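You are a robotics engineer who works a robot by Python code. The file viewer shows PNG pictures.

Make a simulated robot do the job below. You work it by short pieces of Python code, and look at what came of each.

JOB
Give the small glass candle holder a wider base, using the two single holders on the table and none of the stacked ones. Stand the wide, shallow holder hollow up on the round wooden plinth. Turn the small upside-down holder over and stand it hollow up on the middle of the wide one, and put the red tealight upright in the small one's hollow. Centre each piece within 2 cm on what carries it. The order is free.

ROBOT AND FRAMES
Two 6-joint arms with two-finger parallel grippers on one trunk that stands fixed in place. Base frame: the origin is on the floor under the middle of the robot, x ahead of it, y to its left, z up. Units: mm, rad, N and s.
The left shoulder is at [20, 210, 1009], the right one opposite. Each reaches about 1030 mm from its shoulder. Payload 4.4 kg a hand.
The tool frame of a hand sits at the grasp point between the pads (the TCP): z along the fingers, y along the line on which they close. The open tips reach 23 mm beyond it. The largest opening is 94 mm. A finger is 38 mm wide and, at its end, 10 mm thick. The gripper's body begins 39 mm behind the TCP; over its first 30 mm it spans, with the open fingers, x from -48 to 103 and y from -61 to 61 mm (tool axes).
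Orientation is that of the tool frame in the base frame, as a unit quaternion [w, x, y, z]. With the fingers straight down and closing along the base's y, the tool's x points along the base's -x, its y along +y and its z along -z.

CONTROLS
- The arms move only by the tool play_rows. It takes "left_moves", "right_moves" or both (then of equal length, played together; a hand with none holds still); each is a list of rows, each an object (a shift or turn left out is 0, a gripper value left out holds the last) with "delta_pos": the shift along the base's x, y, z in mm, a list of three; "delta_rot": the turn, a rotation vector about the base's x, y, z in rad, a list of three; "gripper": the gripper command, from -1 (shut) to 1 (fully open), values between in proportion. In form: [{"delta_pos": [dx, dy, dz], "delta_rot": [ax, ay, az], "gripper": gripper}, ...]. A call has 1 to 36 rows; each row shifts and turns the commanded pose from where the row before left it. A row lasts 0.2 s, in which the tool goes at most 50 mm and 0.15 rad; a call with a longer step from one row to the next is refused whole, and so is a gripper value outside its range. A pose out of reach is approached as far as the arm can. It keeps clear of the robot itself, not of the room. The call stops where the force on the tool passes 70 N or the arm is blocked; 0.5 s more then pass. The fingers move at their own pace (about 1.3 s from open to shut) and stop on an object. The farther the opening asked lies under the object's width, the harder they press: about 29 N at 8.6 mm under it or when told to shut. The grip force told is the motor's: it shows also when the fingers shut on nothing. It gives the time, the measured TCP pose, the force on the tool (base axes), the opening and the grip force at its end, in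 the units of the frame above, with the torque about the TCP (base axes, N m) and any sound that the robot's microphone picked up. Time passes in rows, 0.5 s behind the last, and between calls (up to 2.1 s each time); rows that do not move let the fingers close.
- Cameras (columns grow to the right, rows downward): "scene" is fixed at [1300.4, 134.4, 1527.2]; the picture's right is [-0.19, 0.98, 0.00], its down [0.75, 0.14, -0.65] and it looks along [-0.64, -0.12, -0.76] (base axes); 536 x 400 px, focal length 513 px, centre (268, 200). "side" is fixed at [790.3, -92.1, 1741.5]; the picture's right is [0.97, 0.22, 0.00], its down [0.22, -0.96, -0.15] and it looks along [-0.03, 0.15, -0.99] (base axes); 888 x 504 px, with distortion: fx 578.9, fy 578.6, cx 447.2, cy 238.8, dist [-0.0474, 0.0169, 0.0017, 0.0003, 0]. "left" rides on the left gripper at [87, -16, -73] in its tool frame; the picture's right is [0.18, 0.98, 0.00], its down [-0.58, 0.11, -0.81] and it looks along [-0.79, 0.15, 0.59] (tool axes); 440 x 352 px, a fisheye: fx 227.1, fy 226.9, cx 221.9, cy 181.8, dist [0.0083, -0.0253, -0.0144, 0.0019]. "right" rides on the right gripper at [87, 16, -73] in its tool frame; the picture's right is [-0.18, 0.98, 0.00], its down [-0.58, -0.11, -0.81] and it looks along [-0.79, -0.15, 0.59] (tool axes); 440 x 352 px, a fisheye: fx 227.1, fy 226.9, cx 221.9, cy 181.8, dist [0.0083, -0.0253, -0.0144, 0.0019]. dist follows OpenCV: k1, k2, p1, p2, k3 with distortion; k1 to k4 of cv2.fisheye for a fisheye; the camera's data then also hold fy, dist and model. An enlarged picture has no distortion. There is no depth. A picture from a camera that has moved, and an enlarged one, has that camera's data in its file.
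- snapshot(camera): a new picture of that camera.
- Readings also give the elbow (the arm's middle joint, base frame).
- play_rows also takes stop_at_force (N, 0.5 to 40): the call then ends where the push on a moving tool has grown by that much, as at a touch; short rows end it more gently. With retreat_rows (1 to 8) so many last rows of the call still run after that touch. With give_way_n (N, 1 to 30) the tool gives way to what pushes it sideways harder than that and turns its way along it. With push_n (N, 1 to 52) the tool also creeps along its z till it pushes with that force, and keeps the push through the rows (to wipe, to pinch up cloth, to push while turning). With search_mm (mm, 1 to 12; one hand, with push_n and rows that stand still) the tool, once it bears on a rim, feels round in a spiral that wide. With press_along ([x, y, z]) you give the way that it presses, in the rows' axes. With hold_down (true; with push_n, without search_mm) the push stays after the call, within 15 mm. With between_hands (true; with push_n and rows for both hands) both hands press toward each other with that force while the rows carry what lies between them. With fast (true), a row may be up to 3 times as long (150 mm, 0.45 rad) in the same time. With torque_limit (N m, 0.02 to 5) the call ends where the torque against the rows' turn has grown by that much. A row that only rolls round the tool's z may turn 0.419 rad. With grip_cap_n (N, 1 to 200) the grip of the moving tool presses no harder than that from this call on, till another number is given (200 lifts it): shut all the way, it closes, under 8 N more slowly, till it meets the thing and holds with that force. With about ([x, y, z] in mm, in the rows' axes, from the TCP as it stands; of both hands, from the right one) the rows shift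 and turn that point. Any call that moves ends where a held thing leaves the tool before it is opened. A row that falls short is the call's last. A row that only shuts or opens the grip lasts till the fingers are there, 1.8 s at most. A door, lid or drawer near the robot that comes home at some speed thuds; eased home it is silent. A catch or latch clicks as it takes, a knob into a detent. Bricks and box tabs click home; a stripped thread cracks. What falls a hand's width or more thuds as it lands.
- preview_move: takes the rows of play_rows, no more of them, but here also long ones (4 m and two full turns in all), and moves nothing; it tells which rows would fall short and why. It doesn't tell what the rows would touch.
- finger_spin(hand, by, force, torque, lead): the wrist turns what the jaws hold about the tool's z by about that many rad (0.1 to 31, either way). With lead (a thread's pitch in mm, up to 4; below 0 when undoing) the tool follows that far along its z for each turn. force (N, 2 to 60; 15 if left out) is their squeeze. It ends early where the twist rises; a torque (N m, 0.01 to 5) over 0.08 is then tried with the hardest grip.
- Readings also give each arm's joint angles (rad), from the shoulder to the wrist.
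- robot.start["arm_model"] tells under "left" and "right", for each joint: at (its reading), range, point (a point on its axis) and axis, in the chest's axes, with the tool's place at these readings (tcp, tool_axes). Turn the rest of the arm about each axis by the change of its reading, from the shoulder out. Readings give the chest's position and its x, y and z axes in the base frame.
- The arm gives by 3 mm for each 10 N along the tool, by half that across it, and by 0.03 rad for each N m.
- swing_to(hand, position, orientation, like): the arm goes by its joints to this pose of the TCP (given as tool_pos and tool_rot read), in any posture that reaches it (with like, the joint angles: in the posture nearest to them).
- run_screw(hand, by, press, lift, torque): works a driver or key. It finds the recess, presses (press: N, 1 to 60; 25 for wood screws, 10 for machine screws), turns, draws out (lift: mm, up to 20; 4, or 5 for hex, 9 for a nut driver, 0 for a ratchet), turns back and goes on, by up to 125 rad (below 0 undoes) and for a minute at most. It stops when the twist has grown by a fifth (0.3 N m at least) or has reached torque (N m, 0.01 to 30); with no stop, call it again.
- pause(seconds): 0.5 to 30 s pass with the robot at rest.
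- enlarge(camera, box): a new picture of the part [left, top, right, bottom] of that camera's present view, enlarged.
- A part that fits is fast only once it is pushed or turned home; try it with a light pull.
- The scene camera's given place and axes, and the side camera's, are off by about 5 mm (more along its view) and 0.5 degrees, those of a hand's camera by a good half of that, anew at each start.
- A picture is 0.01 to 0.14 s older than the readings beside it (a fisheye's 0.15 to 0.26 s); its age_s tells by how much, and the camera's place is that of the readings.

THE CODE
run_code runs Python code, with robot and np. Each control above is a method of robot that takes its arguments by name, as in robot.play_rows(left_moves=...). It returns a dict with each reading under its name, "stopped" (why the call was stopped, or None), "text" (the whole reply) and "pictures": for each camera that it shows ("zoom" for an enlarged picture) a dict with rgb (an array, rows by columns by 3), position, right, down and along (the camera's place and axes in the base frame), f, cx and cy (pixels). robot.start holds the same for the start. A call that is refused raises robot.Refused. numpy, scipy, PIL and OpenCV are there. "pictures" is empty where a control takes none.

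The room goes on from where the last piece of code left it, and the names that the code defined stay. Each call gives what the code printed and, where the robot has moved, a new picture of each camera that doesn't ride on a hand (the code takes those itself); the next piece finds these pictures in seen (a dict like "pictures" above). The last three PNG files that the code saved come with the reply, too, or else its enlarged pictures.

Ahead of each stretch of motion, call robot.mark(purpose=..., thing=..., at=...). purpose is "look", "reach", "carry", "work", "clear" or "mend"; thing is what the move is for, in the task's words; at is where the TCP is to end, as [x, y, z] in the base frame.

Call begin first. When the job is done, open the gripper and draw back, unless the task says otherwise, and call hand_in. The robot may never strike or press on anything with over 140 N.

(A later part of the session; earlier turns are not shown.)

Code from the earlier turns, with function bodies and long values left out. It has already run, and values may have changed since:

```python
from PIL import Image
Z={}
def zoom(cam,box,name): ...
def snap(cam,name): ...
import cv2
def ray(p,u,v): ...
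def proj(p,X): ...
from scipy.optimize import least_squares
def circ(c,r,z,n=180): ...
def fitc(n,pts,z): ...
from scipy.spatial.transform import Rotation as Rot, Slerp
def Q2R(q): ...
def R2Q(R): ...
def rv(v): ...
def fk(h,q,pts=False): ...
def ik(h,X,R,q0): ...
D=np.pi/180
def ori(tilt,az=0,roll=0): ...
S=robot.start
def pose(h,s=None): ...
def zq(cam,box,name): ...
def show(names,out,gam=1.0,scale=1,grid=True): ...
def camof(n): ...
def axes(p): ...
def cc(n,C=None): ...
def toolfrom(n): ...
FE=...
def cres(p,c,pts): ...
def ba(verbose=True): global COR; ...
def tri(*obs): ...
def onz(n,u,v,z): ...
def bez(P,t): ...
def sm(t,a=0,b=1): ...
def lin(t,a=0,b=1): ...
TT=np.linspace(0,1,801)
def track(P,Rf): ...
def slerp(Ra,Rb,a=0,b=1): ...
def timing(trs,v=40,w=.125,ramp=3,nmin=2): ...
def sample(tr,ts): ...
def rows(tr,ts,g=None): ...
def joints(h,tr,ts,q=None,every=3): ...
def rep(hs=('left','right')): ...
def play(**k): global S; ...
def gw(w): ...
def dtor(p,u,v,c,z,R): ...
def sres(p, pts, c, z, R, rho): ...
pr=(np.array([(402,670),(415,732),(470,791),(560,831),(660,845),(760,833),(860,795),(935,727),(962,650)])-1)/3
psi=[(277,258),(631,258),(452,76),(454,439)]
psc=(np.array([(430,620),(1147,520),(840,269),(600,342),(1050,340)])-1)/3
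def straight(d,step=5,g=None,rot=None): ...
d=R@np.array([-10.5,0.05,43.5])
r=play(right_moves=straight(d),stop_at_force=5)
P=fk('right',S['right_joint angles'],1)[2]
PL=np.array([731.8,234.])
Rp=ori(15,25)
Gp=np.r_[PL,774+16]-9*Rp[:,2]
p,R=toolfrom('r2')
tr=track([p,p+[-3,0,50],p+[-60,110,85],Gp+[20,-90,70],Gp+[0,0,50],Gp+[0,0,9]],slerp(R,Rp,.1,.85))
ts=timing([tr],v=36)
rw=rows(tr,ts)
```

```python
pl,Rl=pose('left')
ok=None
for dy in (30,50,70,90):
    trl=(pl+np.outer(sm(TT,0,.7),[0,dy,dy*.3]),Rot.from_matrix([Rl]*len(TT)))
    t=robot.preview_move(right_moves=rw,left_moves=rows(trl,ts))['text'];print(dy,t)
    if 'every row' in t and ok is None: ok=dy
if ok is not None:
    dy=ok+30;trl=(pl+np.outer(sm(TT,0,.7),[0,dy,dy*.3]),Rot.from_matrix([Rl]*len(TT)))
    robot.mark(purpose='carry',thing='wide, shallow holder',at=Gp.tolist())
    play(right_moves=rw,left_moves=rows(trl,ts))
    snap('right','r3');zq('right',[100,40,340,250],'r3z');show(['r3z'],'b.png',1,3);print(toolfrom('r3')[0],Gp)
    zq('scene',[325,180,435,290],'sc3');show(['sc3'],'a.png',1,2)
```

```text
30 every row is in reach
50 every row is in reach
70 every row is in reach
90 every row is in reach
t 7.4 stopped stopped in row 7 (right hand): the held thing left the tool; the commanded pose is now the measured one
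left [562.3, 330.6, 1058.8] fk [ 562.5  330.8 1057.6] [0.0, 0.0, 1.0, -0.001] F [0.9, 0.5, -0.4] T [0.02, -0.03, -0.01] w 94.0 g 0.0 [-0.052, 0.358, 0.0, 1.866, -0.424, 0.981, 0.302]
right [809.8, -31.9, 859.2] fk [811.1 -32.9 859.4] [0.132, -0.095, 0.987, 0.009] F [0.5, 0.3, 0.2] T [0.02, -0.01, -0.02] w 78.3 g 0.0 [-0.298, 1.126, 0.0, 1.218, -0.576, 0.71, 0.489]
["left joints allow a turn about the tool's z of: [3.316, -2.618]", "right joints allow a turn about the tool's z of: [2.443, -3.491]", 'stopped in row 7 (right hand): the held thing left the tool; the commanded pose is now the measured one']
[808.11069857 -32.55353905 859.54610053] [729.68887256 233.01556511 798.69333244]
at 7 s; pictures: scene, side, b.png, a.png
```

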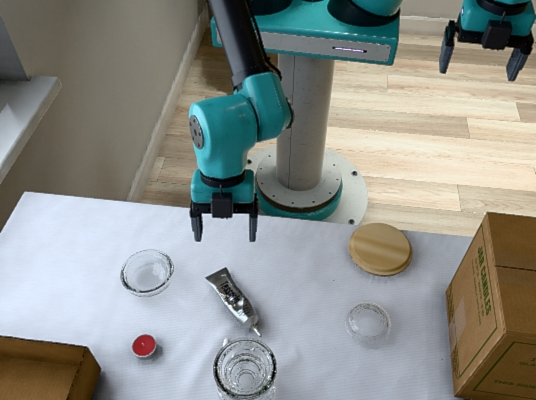

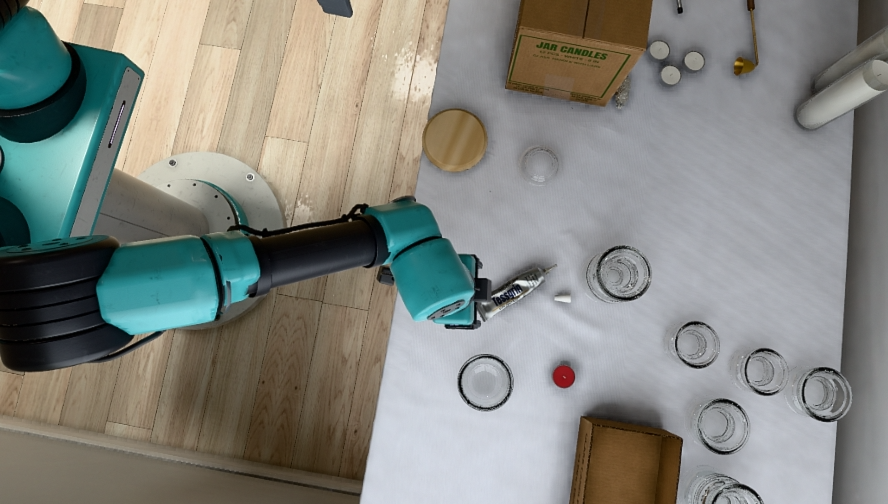

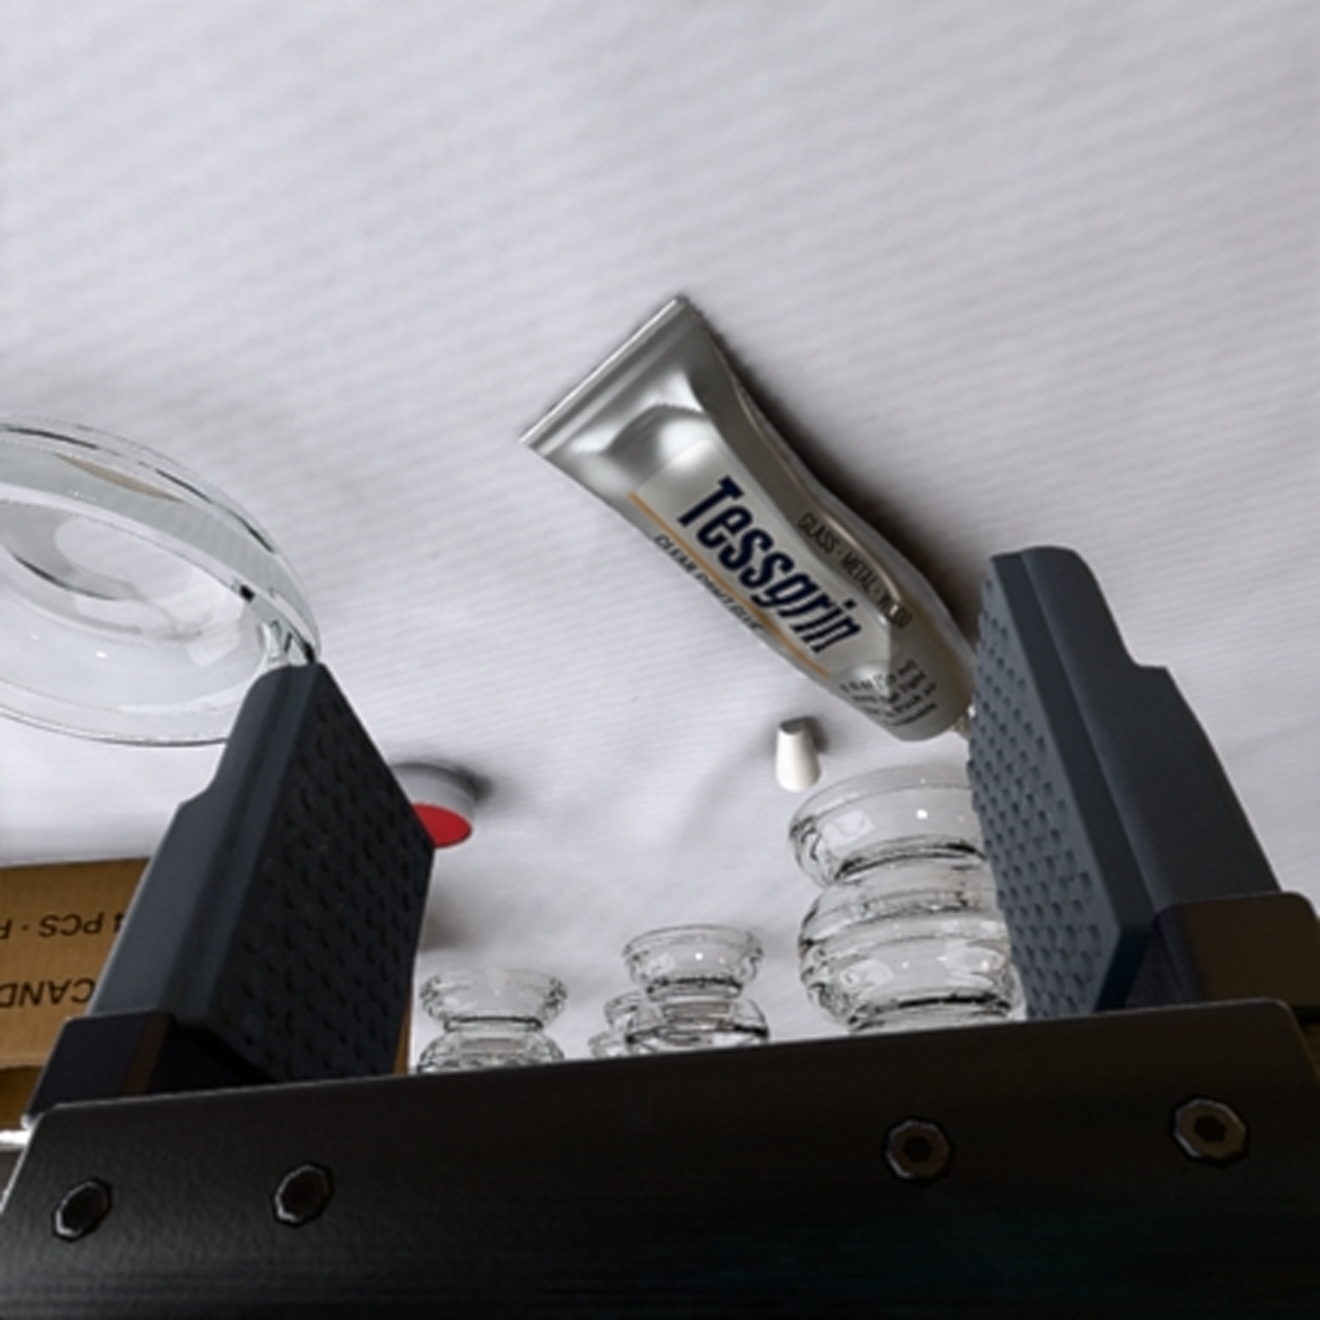

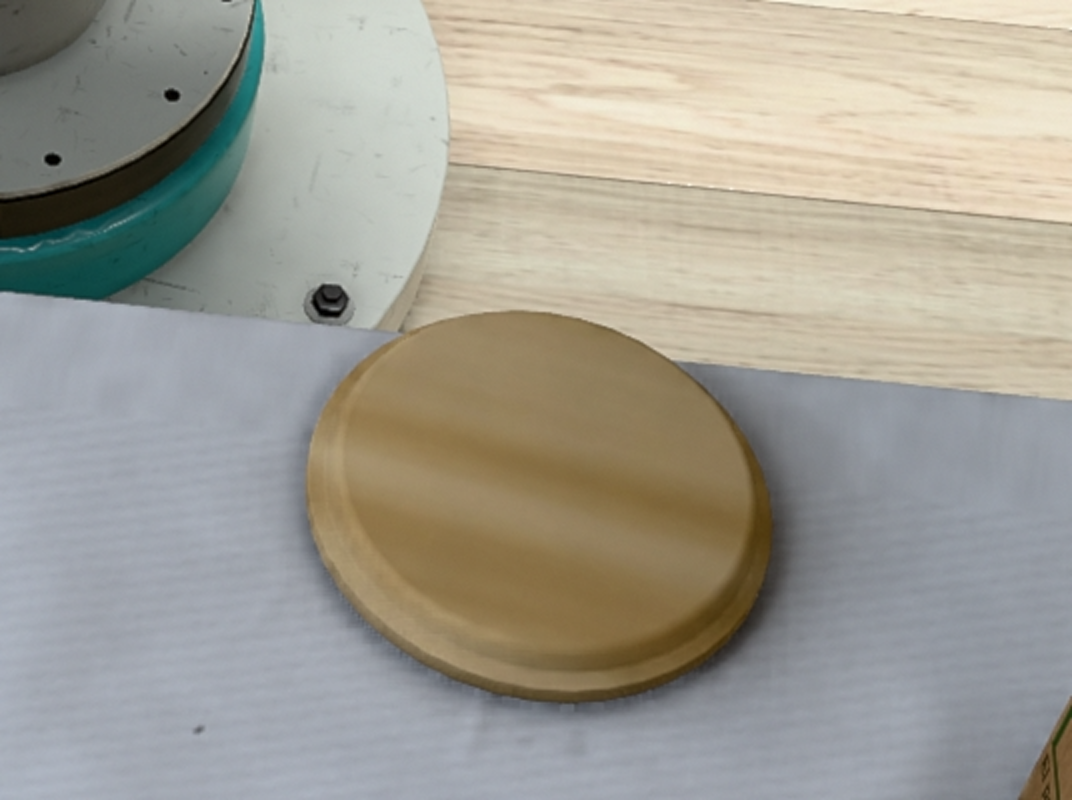

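```python
zq('side',[445,345,525,425],'si_wide2');zq('scene',[100,230,190,320],'sc_wide2')
show(['si_wide2'],'a.png');show(['sc_wide2'],'b.png',1.3,2)
pr2=(np.array([(161,380),(180,440),(245,482),(330,504),(430,511),(540,499),(630,471),(700,422),(726,350)])-.5)/2
s=least_squares(lambda x:sres(cc('r2z'),pr2,x[:2],x[2],45.5,3),[875,-165,778]);p,R=toolfrom('r2z');print(s.x.round(2),s.fun.round(1),R.T@(s.x[:3]-p))
for w in (94,90.2,86):print(w,(2*proj(cc('r2z'),[p+R@np.array([18.6,sy*(w/2+.6),22.6]) for sy in(-1,1)])).round())
```

```text
[ 874.09 -164.73  777.17] [-0.3  0.4  0.1 -0.2 -0.2 -0.1  0.1 -0.   0. ] [0.38594855 0.18457182 5.93618467]
94 [[159. 311.]
 [724. 222.]]
90.2 [[169. 309.]
 [711. 224.]]
86 [[180. 307.]
 [697. 226.]]
at 7 s; pictures: a.png, b.png
```

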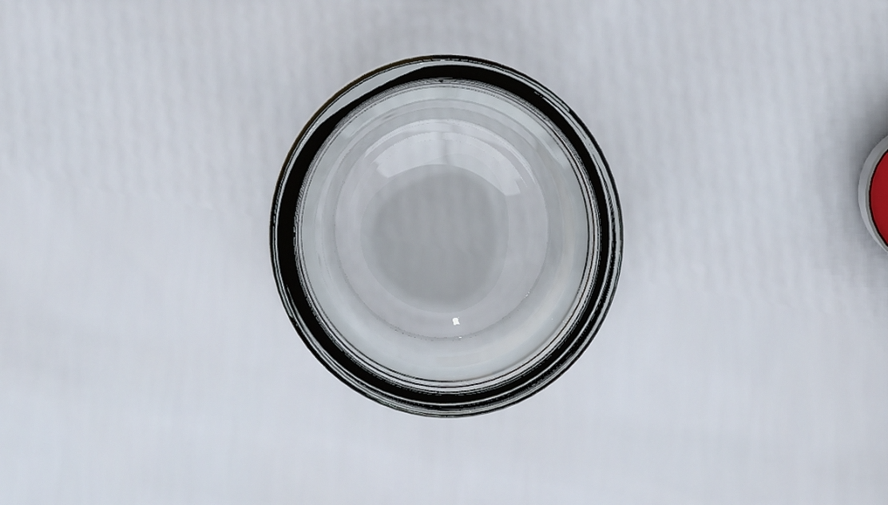

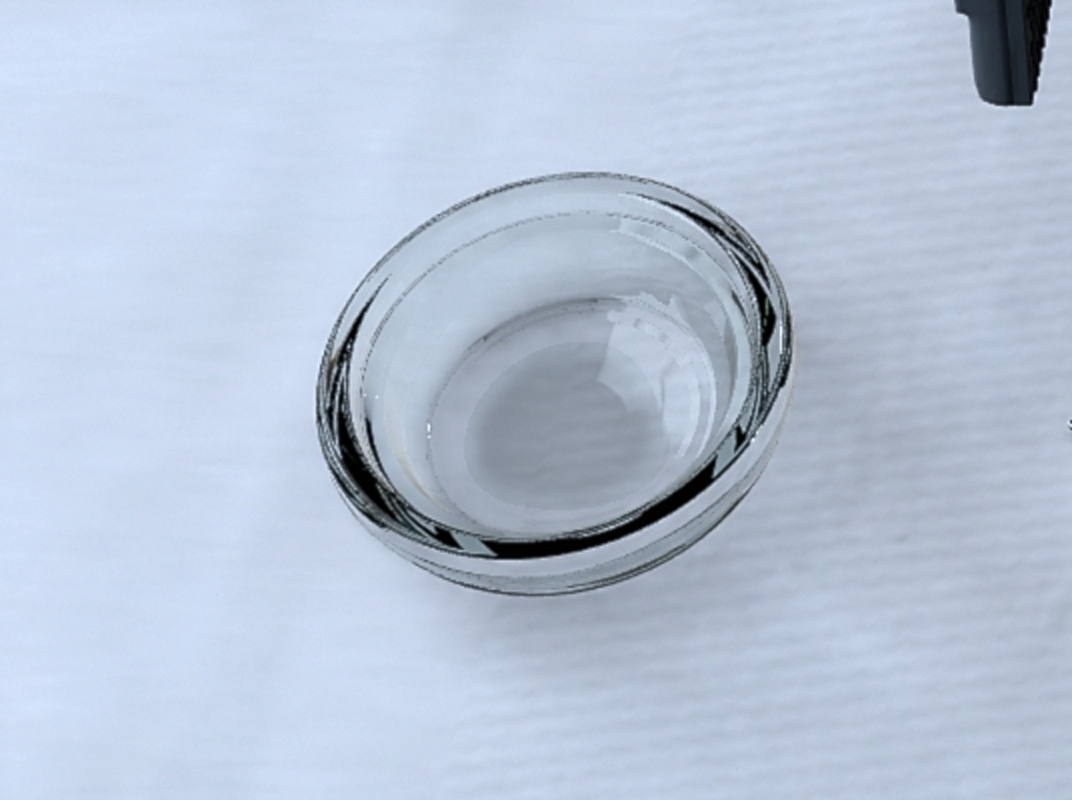

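```python
def ringres(p,pts,c,n,R,rho,sgn=1):
    n=np.array(n)/np.linalg.norm(n);a=np.cross(n,[.3,.9,.2]);a/=np.linalg.norm(a);b=np.cross(n,a);t=np.linspace(0,2*np.pi,2880,endpoint=False)
    C=c+(R-rho)*(np.outer(np.cos(t),a)+np.outer(np.sin(t),b));out=[]
    for u,v in pts:
        o,d=ray(p,u,v);X=o+d*((c-o)@n)/(d@n);s=1 if np.linalg.norm(X-c)>R-rho else -1
        P=C-o;out.append(s*np.linalg.norm(P-np.outer(P@d,d),axis=1).min()-sgn*rho)
    return out
in1=(np.array([(540,567),(610,542),(690,533),(760,539),(810,551),(480,608),(880,585)])-1)/3
in2=(np.array([(287,326),(380,296),(460,286),(530,292),(596,308),(235,358),(655,338)])-.5)/2
for n,a,b in (('r1z',pr,in1),('r2z',pr2,in2)):
  for rho in (2,3):
    s=least_squares(lambda x:np.r_[ringres(cc(n),a,x[:3],[x[3],x[4],1],45.5,rho),ringres(cc(n),b,x[:3],[x[3],x[4],1],45.5,rho,-1)],[875,-165,775,0.01,0.01],x_scale=[1,1,1,.02,.02])
    p,R=toolfrom(n);print(n,rho,s.x[:3].round(1),(s.x[3:]/D).round(1),s.fun.round(1),(R.T@(s.x[:3]-p)).round(1))
print(fitc('si_wide',psi,774),fitc('si_wide2',[(269,236),(623,236),(444,55),(446,418)],774))
print('tea check',2*proj(cc('r2z'),[995.9,-123.6,762.7]))
```

```text
r1z 2 [ 877.3 -165.3  774.2] [ 1.9 -0.1] [ 0.4 -0.  -0.3 -0.1  0.3  0.1 -0.1 -0.4  0.5 -0.   0.3  0.2 -0.  -0.2
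 -0.5 -0.3] [-12.8  -0.3  52.9]
r1z 3 [ 875.9 -165.2  773.7] [0.9 0. ] [-0.   0.1 -0.1 -0.1  0.2 -0.  -0.  -0.2  0.2  0.   0.2  0.  -0.2 -0.2
 -0.1  0.1] [-11.4  -0.1  53. ]
r2z 2 [ 875.9 -164.8  778.3] [1.8 0.1] [ 0.6 -0.1 -0.3 -0.2  0.2  0.2 -0.  -0.5  0.7 -0.3  0.4  0.8  0.4 -0.2
 -1.1 -1.1] [-1.6 -0.   5.3]
r2z 3 [ 875.  -164.7  777.4] [1.  0.2] [ 0.2  0.2 -0.1 -0.2 -0.   0.1  0.1 -0.2  0.3 -0.3  0.3  0.6  0.3 -0.2
 -0.7 -0.6] [-0.6  0.2  6. ]
(array([ 874.6, -165.4,   45.6]), np.float64(0.05)) (array([ 871.4, -160.7,   45.7]), np.float64(0.02))
tea check [[596.454039   522.46770159]]
at 7 s; pictures: none, as the robot has not moved
```

```python
FE['wick'][-1]=('r2z',595.5/2,552/2);ba()
w2=fitc('si_wide2',[(269,236),(623,236),(444,55),(446,418)],777)[0];w1=fitc('si_wide',psi,777)[0];print(w1,w2)
WIDE=np.array([874.5,-164.7,777.3])+np.r_[(w2-w1)[:2],0]
snap('right','r3');p,R=toolfrom('r3');Rw=ori(15,11)
Gw=WIDE-6*Rw[:,2];pre=Gw-36*Rw[:,2]+10*Rw[:,0]
tr=track([p,p+[15,-70,5],pre+[-14,0,35],pre],slerp(R,Rw,0,.85));ts=timing([tr],v=32)
robot.mark(purpose='mend',thing='wide, shallow holder',at=Gw.tolist())
play(right_moves=rows(tr,ts,1)+[{}],grip_cap_n=200)
zq('right',[100,30,340,240],'r4z');print(toolfrom('r4z')[0],pre)
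def overlay(n,curves,out,scale=3,gam=1.):
    im=cv2.resize((255*(Z[n]['rgb']/255.)**gam).astype(np.uint8),None,fx=scale,fy=scale,interpolation=cv2.INTER_CUBIC)
    for c,col in zip(curves,[(255,0,0),(0,160,0),(0,0,255),(255,0,255),(255,160,0)]*3):
        for u,v in proj(cc(n),c): cv2.circle(im,(int(round((u+.5)*scale-.5)),int(round((v+.5)*scale-.5))),1,col,-1)
    Image.fromarray(im).save(out)
overlay('r4z',[circ(WIDE,45.5,777.3,90)],'a.png')
```

```text
scene [-0.7  0.6 -0.4] [-0.21 -0.01  0.1 ]
side [1.  0.  6.4] [-0.02  0.11 -0.04]
left [-1.9 -4.2 -8.3] [ 0.1  -0.25 -0.12]
right [ 1.1 -2.3  1. ] [0.07 0.03 0.13]
pad [18.6 47.7 22.6] cost 7.9 max 2.1
speck [813.3 156.9 750.2] [1.4 0.8 2.4]
wick [ 997.4 -124.7  772.4] [1.  0.7 0.9]
speck2 [938.6 173.2 750.9] [1.  0.8 1.4]
[ 875.5 -165.5   45.5] [ 872.4 -160.9   45.6]
t 9.6 stopped None
right [853.3, -164.6, 814.5] fk [ 854.1 -165.1  814.9] [0.132, -0.095, 0.987, 0.01] F [-0.2, 0.9, -0.3] T [-0.01, 0.03, 0.01] w 93.9 g 0.1 [-0.113, 1.185, 0.0, 1.058, -0.501, 0.724, 0.229]
["right joints allow a turn about the tool's z of: [2.793, -3.142]"]
[ 852.31808662 -164.20314751  813.53342167] [ 851.24752949 -164.01724345  815.28069425]
at 10 s; pictures: scene, side, a.png
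```

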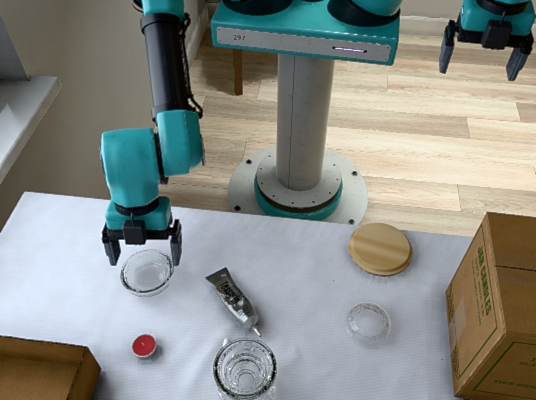

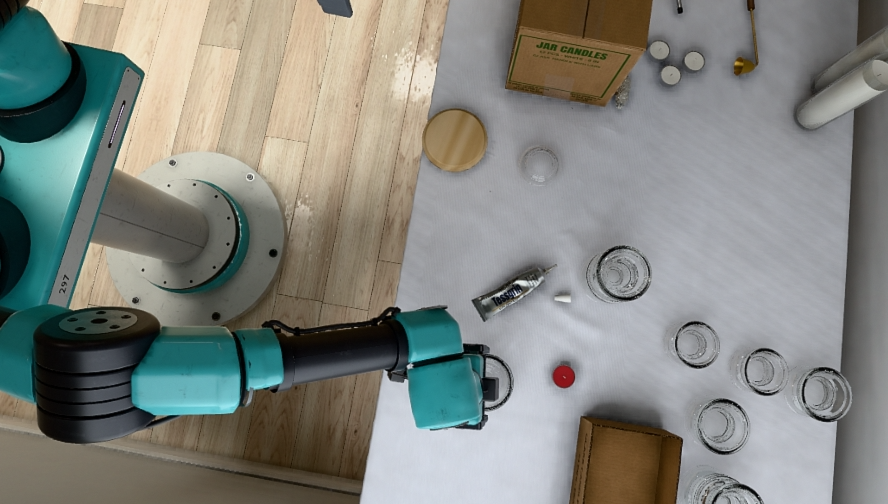

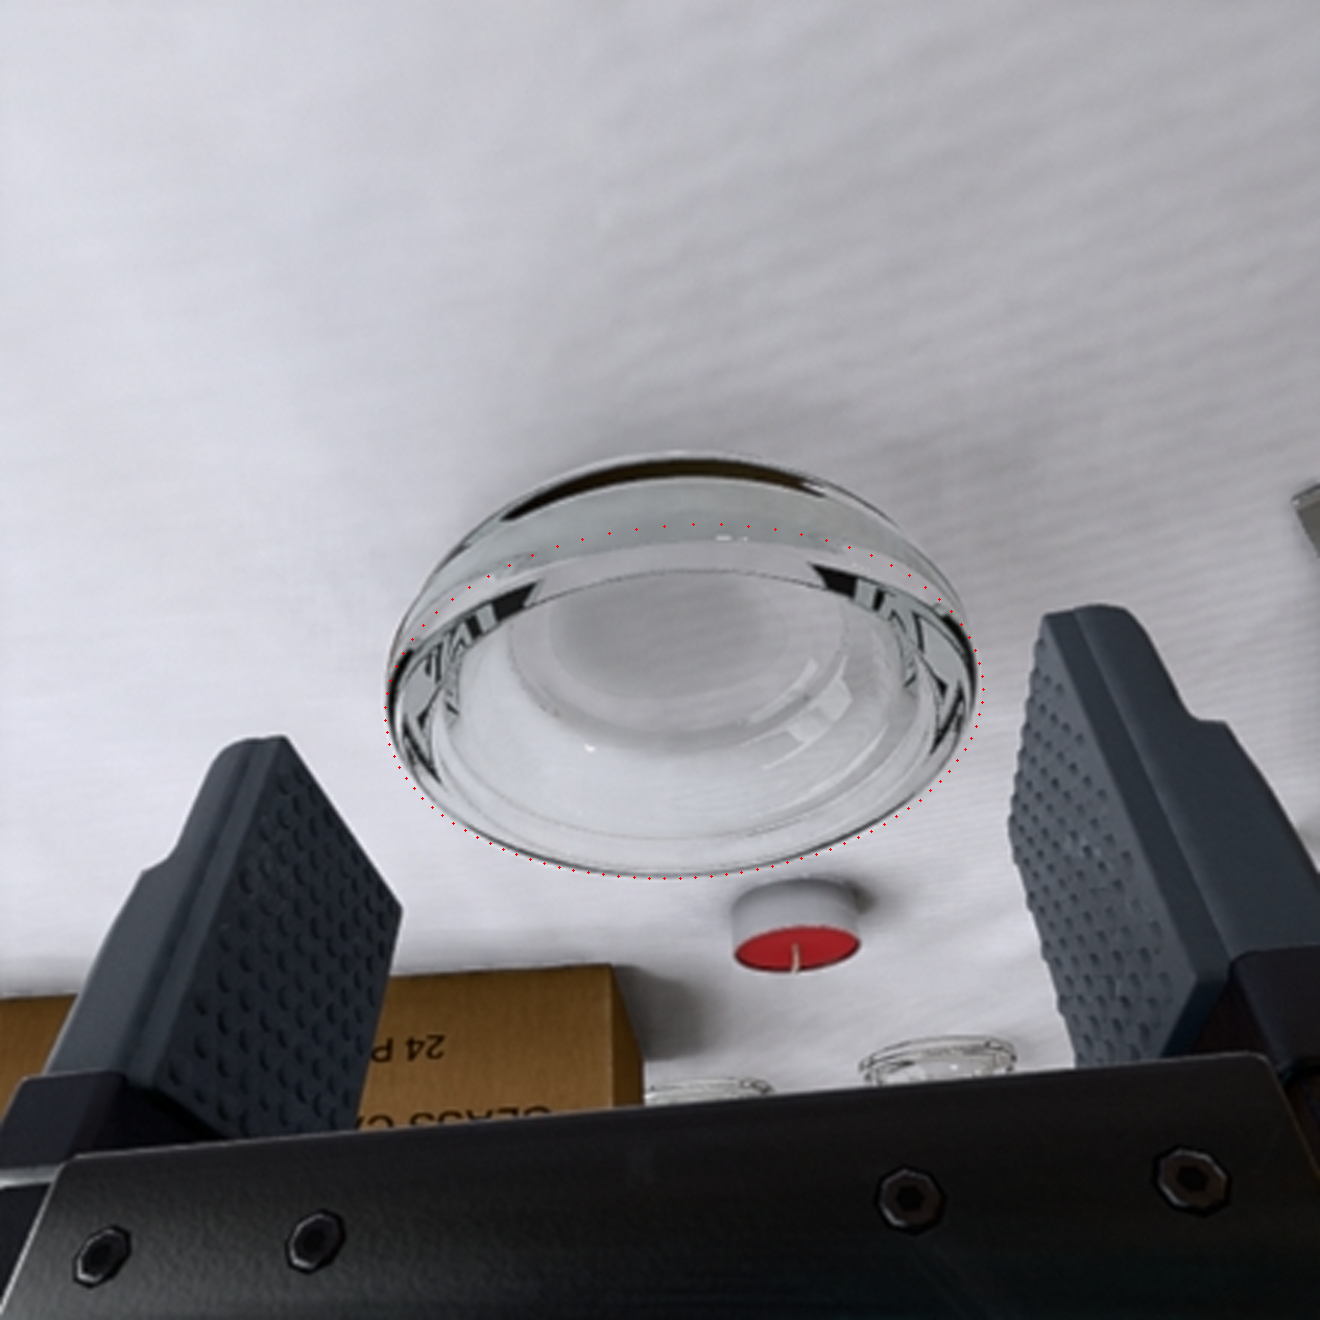

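```python
pr4=(np.array([(385,705),(400,765),(460,824),(550,862),(660,878),(770,865),(870,828),(950,760),(979,675)])-1)/3
s=least_squares(lambda x:sres(cc('r4z'),pr4,x[:2],x[2],45.5,3),[872,-160,778]);p,R=toolfrom('r4z');c=R.T@(s.x-p);print(s.x.round(1),s.fun.round(1),c)
d=R@(c-[0,0,6])
assert abs(c[1])<1.5 and 30<c[2]<46
robot.mark(purpose='mend',thing='wide, shallow holder',at=(p+d).tolist())
r=play(right_moves=straight(d),stop_at_force=5)
if not r['stopped']:
    play(right_moves=[{'gripper':-1}]*3)
    zq('right',[100,70,340,280],'r5z');print(toolfrom('r5z')[0],p+d)
    robot.mark(purpose='carry',thing='wide, shallow holder',at=Gp.tolist())
    play(right_moves=[{'delta_pos':[0,0,z]} for z in (1.5,3,3,2.5,0,0)])
    zq('right',[100,70,340,280],'r6z');show(['r5z','r6z'],'b.png',1,2);print(toolfrom('r6z')[0])
```

```text
[ 871.5 -160.3  775.1] [-0.1  0.2 -0.1 -0.2  0.2  0.   0.  -0.1  0.1] [-8.86235392  0.37301608 42.19229016]
t 11.5 stopped None
right [870.2, -161.1, 783.8] fk [ 872.3 -160.9  782.8] [0.132, -0.095, 0.987, 0.009] F [-0.9, -1.0, 0.0] T [-0.02, 0.01, 0.0] w 93.9 g 0.0 [-0.103, 1.286, 0.0, 0.911, -0.476, 0.763, 0.183]
["right joints allow a turn about the tool's z of: [2.793, -3.142]"]
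t 12.5 stopped None
right [870.2, -161.0, 784.2] fk [ 872.6 -160.6  783.9] [0.131, -0.095, 0.987, 0.01] F [0.1, 0.3, -0.1] T [-0.07, 0.0, 0.04] w 91.6 g 28.6 [-0.103, 1.285, 0.0, 0.909, -0.469, 0.763, 0.178]
["right joints allow a turn about the tool's z of: [2.793, -3.142]"]
[ 870.44387509 -161.521501    784.31412593] [ 869.93772789 -160.60816953  780.89322442]
t 13.8 stopped None
right [872.3, -160.9, 793.0] fk [ 872.3 -161.3  792.9] [0.131, -0.095, 0.987, 0.011] F [-1.0, 0.0, -1.9] T [0.02, 0.0, -0.04] w 91.6 g 29.0 [-0.106, 1.272, 0.0, 0.913, -0.463, 0.773, 0.175]
["right joints allow a turn about the tool's z of: [2.793, -3.142]"]
[ 870.70376432 -159.90086938  792.81419499]
at 14 s; pictures: scene, side, b.png
```

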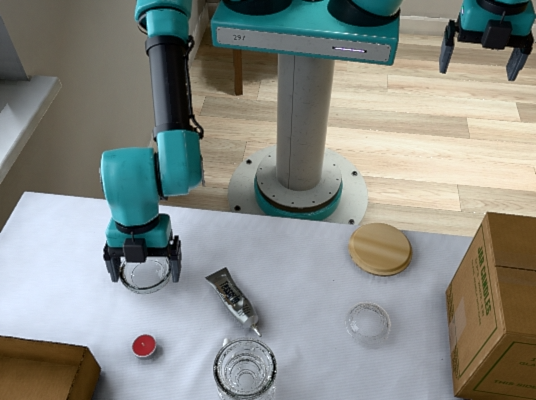

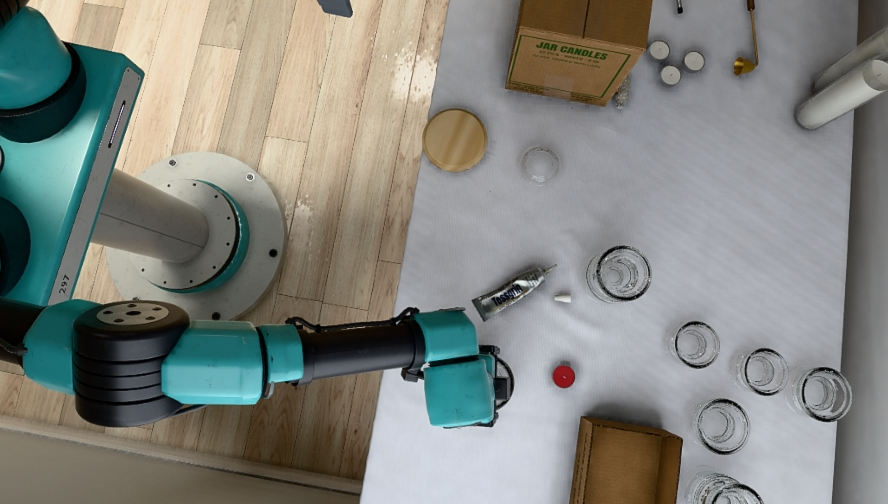

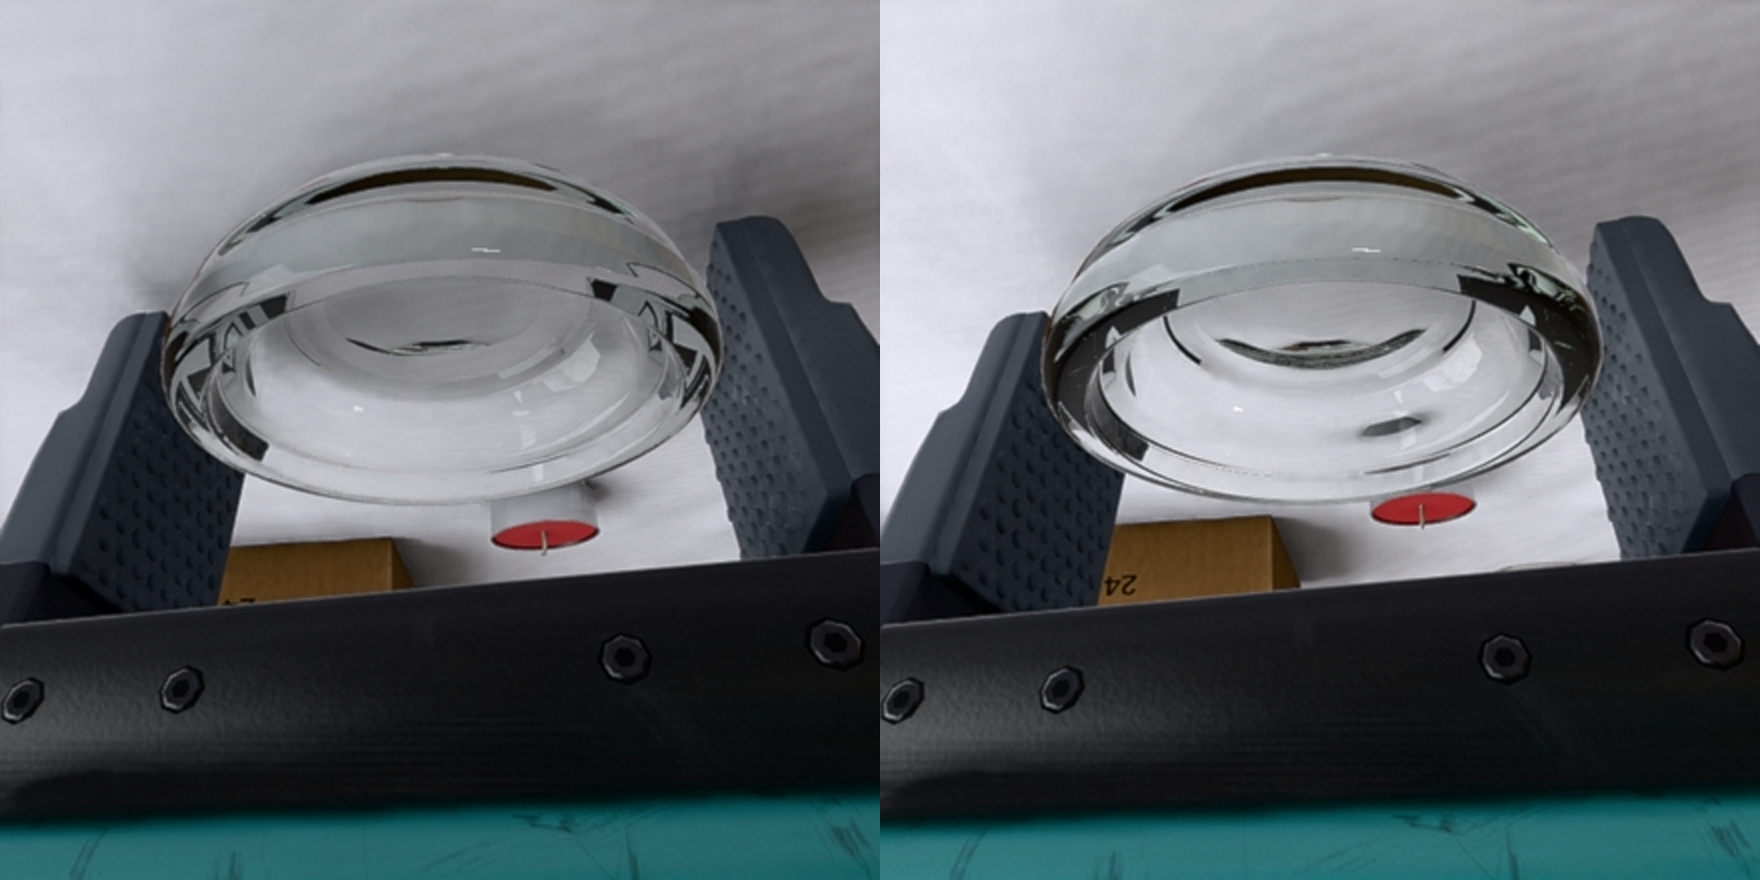

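```python
def est(h):
    p,R=pose(h);return (2*p+fk(h,S[h+'_joint angles'])[0]-[1.1,0,-.4])/3,R
p,R=est('right');PL=np.array([732.3,233.6]);Rp=ori(15,25);Gp=np.r_[PL,776.3+15]-7.5*Rp[:,2]
tr=track([p,p+[-3,0,30],p+[-65,100,50],Gp+[15,-90,45],Gp+[0,0,35],Gp+[0,0,10]],slerp(R,Rp,.1,.85));ts=timing([tr],v=28,ramp=4)
rw=rows(tr,ts);t=robot.preview_move(right_moves=rw)['text'];print(len(rw),t);assert 'every row' in t
robot.mark(purpose='carry',thing='wide, shallow holder',at=Gp.tolist())
play(right_moves=rw)
zq('right',[100,70,340,280],'r7z');overlay('r7z',[circ(PL,52,765,90),circ(PL,58.2,751,90)],'b.png',2);print(toolfrom('r7z')[0],Gp)
zq('scene',[325,180,435,290],'sc3');overlay('sc3',[circ(PL,52,765,90),circ(PL,45.5,801.3,90)],'a.png',2)
```

```text
20 every row is in reach
t 18.1 stopped None
right [728.8, 235.1, 808.7] fk [730.  235.2 808.7] [0.128, -0.215, 0.968, 0.029] F [-0.3, -0.4, -2.3] T [0.02, -0.02, 0.02] w 91.6 g 28.6 [-0.609, 1.372, 0.0, 1.037, -0.504, 0.731, 0.508]
["right joints allow a turn about the tool's z of: [2.443, -3.491]"]
[728.13019351 234.50645516 808.83755752] [730.54072713 232.77963759 798.5444437 ]
at 18 s; pictures: scene, side, b.png, a.png
```

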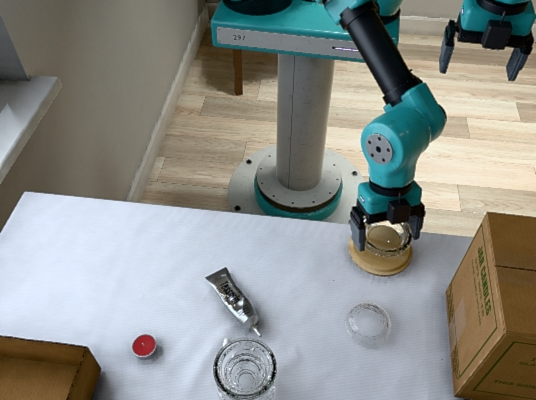

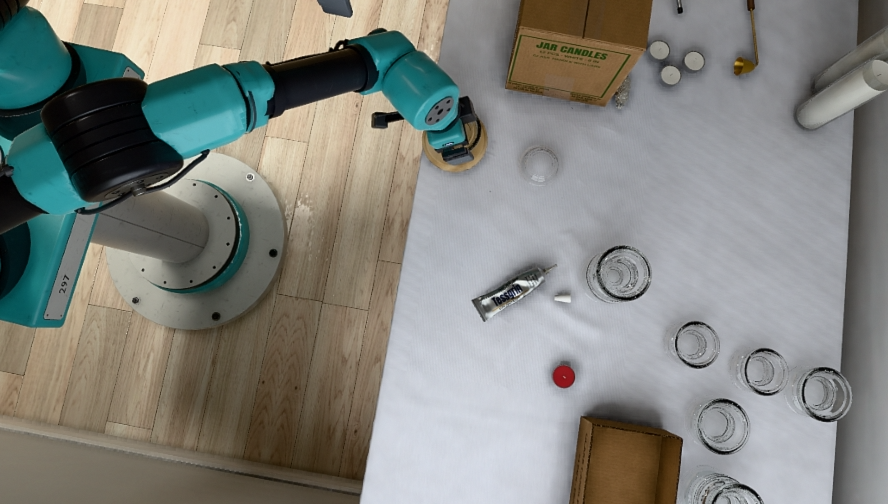

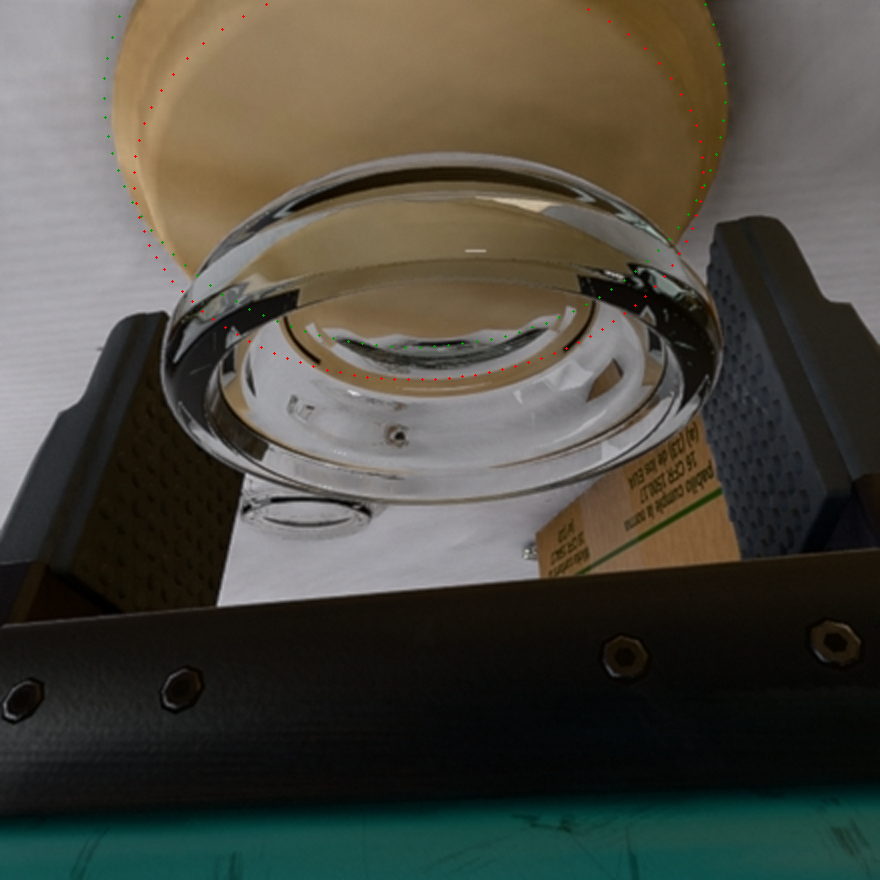

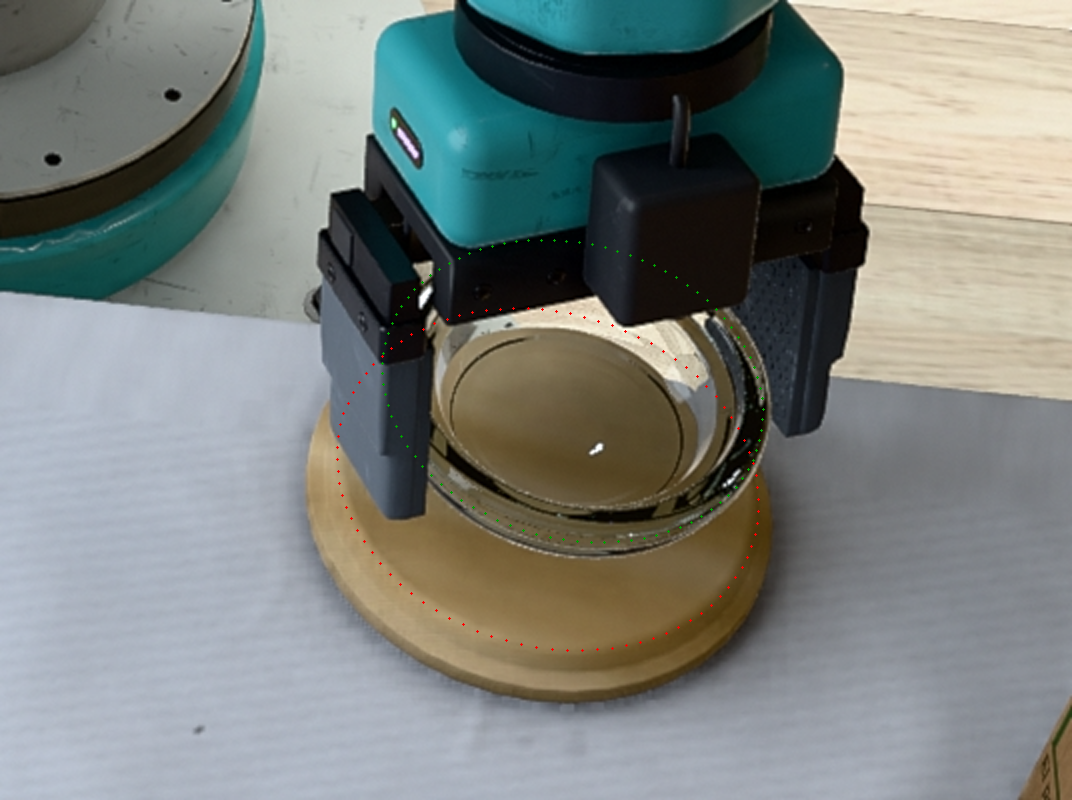

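```python
r=play(right_moves=straight([1,-.8,-6],3)+straight([0,0,-11],1.2),stop_at_force=3)
zq('right',[100,70,340,280],'r8z');show(['r7z','r8z'],'b.png',1,2);print(toolfrom('r8z')[0])
if r['stopped'] and S['right_force'][2]>-.3:
    robot.mark(purpose='clear',thing='wide, shallow holder',at=list(S['right_tool_pos']))
    play(right_moves=[{'gripper':1}])
    zq('right',[130,80,320,230],'r9z');show(['r9z'],'a.png',1,3)
```

```text
t 20.2 stopped stopped in row 8 (right hand): the force on the tool changed by as much as was asked; the commanded pose now lies on the row's line, as far along as the tool got
right [731.0, 231.5, 798.9] fk [732.9 231.7 800.3] [0.129, -0.215, 0.968, 0.029] F [-0.2, 0.8, 0.2] T [-0.05, -0.02, 0.0] w 91.6 g 29.0 [-0.6, 1.382, 0.0, 1.035, -0.511, 0.719, 0.51]
["right joints allow a turn about the tool's z of: [2.443, -3.491]", "stopped in row 8 (right hand): the force on the tool changed by as much as was asked; the commanded pose now lies on the row's line, as far along as the tool got"]
[730.15958098 232.2682969  799.86109983]
t 20.8 stopped None
right [731.0, 231.5, 799.0] fk [732.3 231.5 799.5] [0.129, -0.214, 0.968, 0.028] F [-0.1, -0.1, -0.3] T [0.02, 0.02, -0.05] w 94.0 g 0.1 [-0.6, 1.382, 0.0, 1.037, -0.511, 0.719, 0.51]
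["right joints allow a turn about the tool's z of: [2.443, -3.491]"]
at 21 s; pictures: scene, side, b.png, a.png
```

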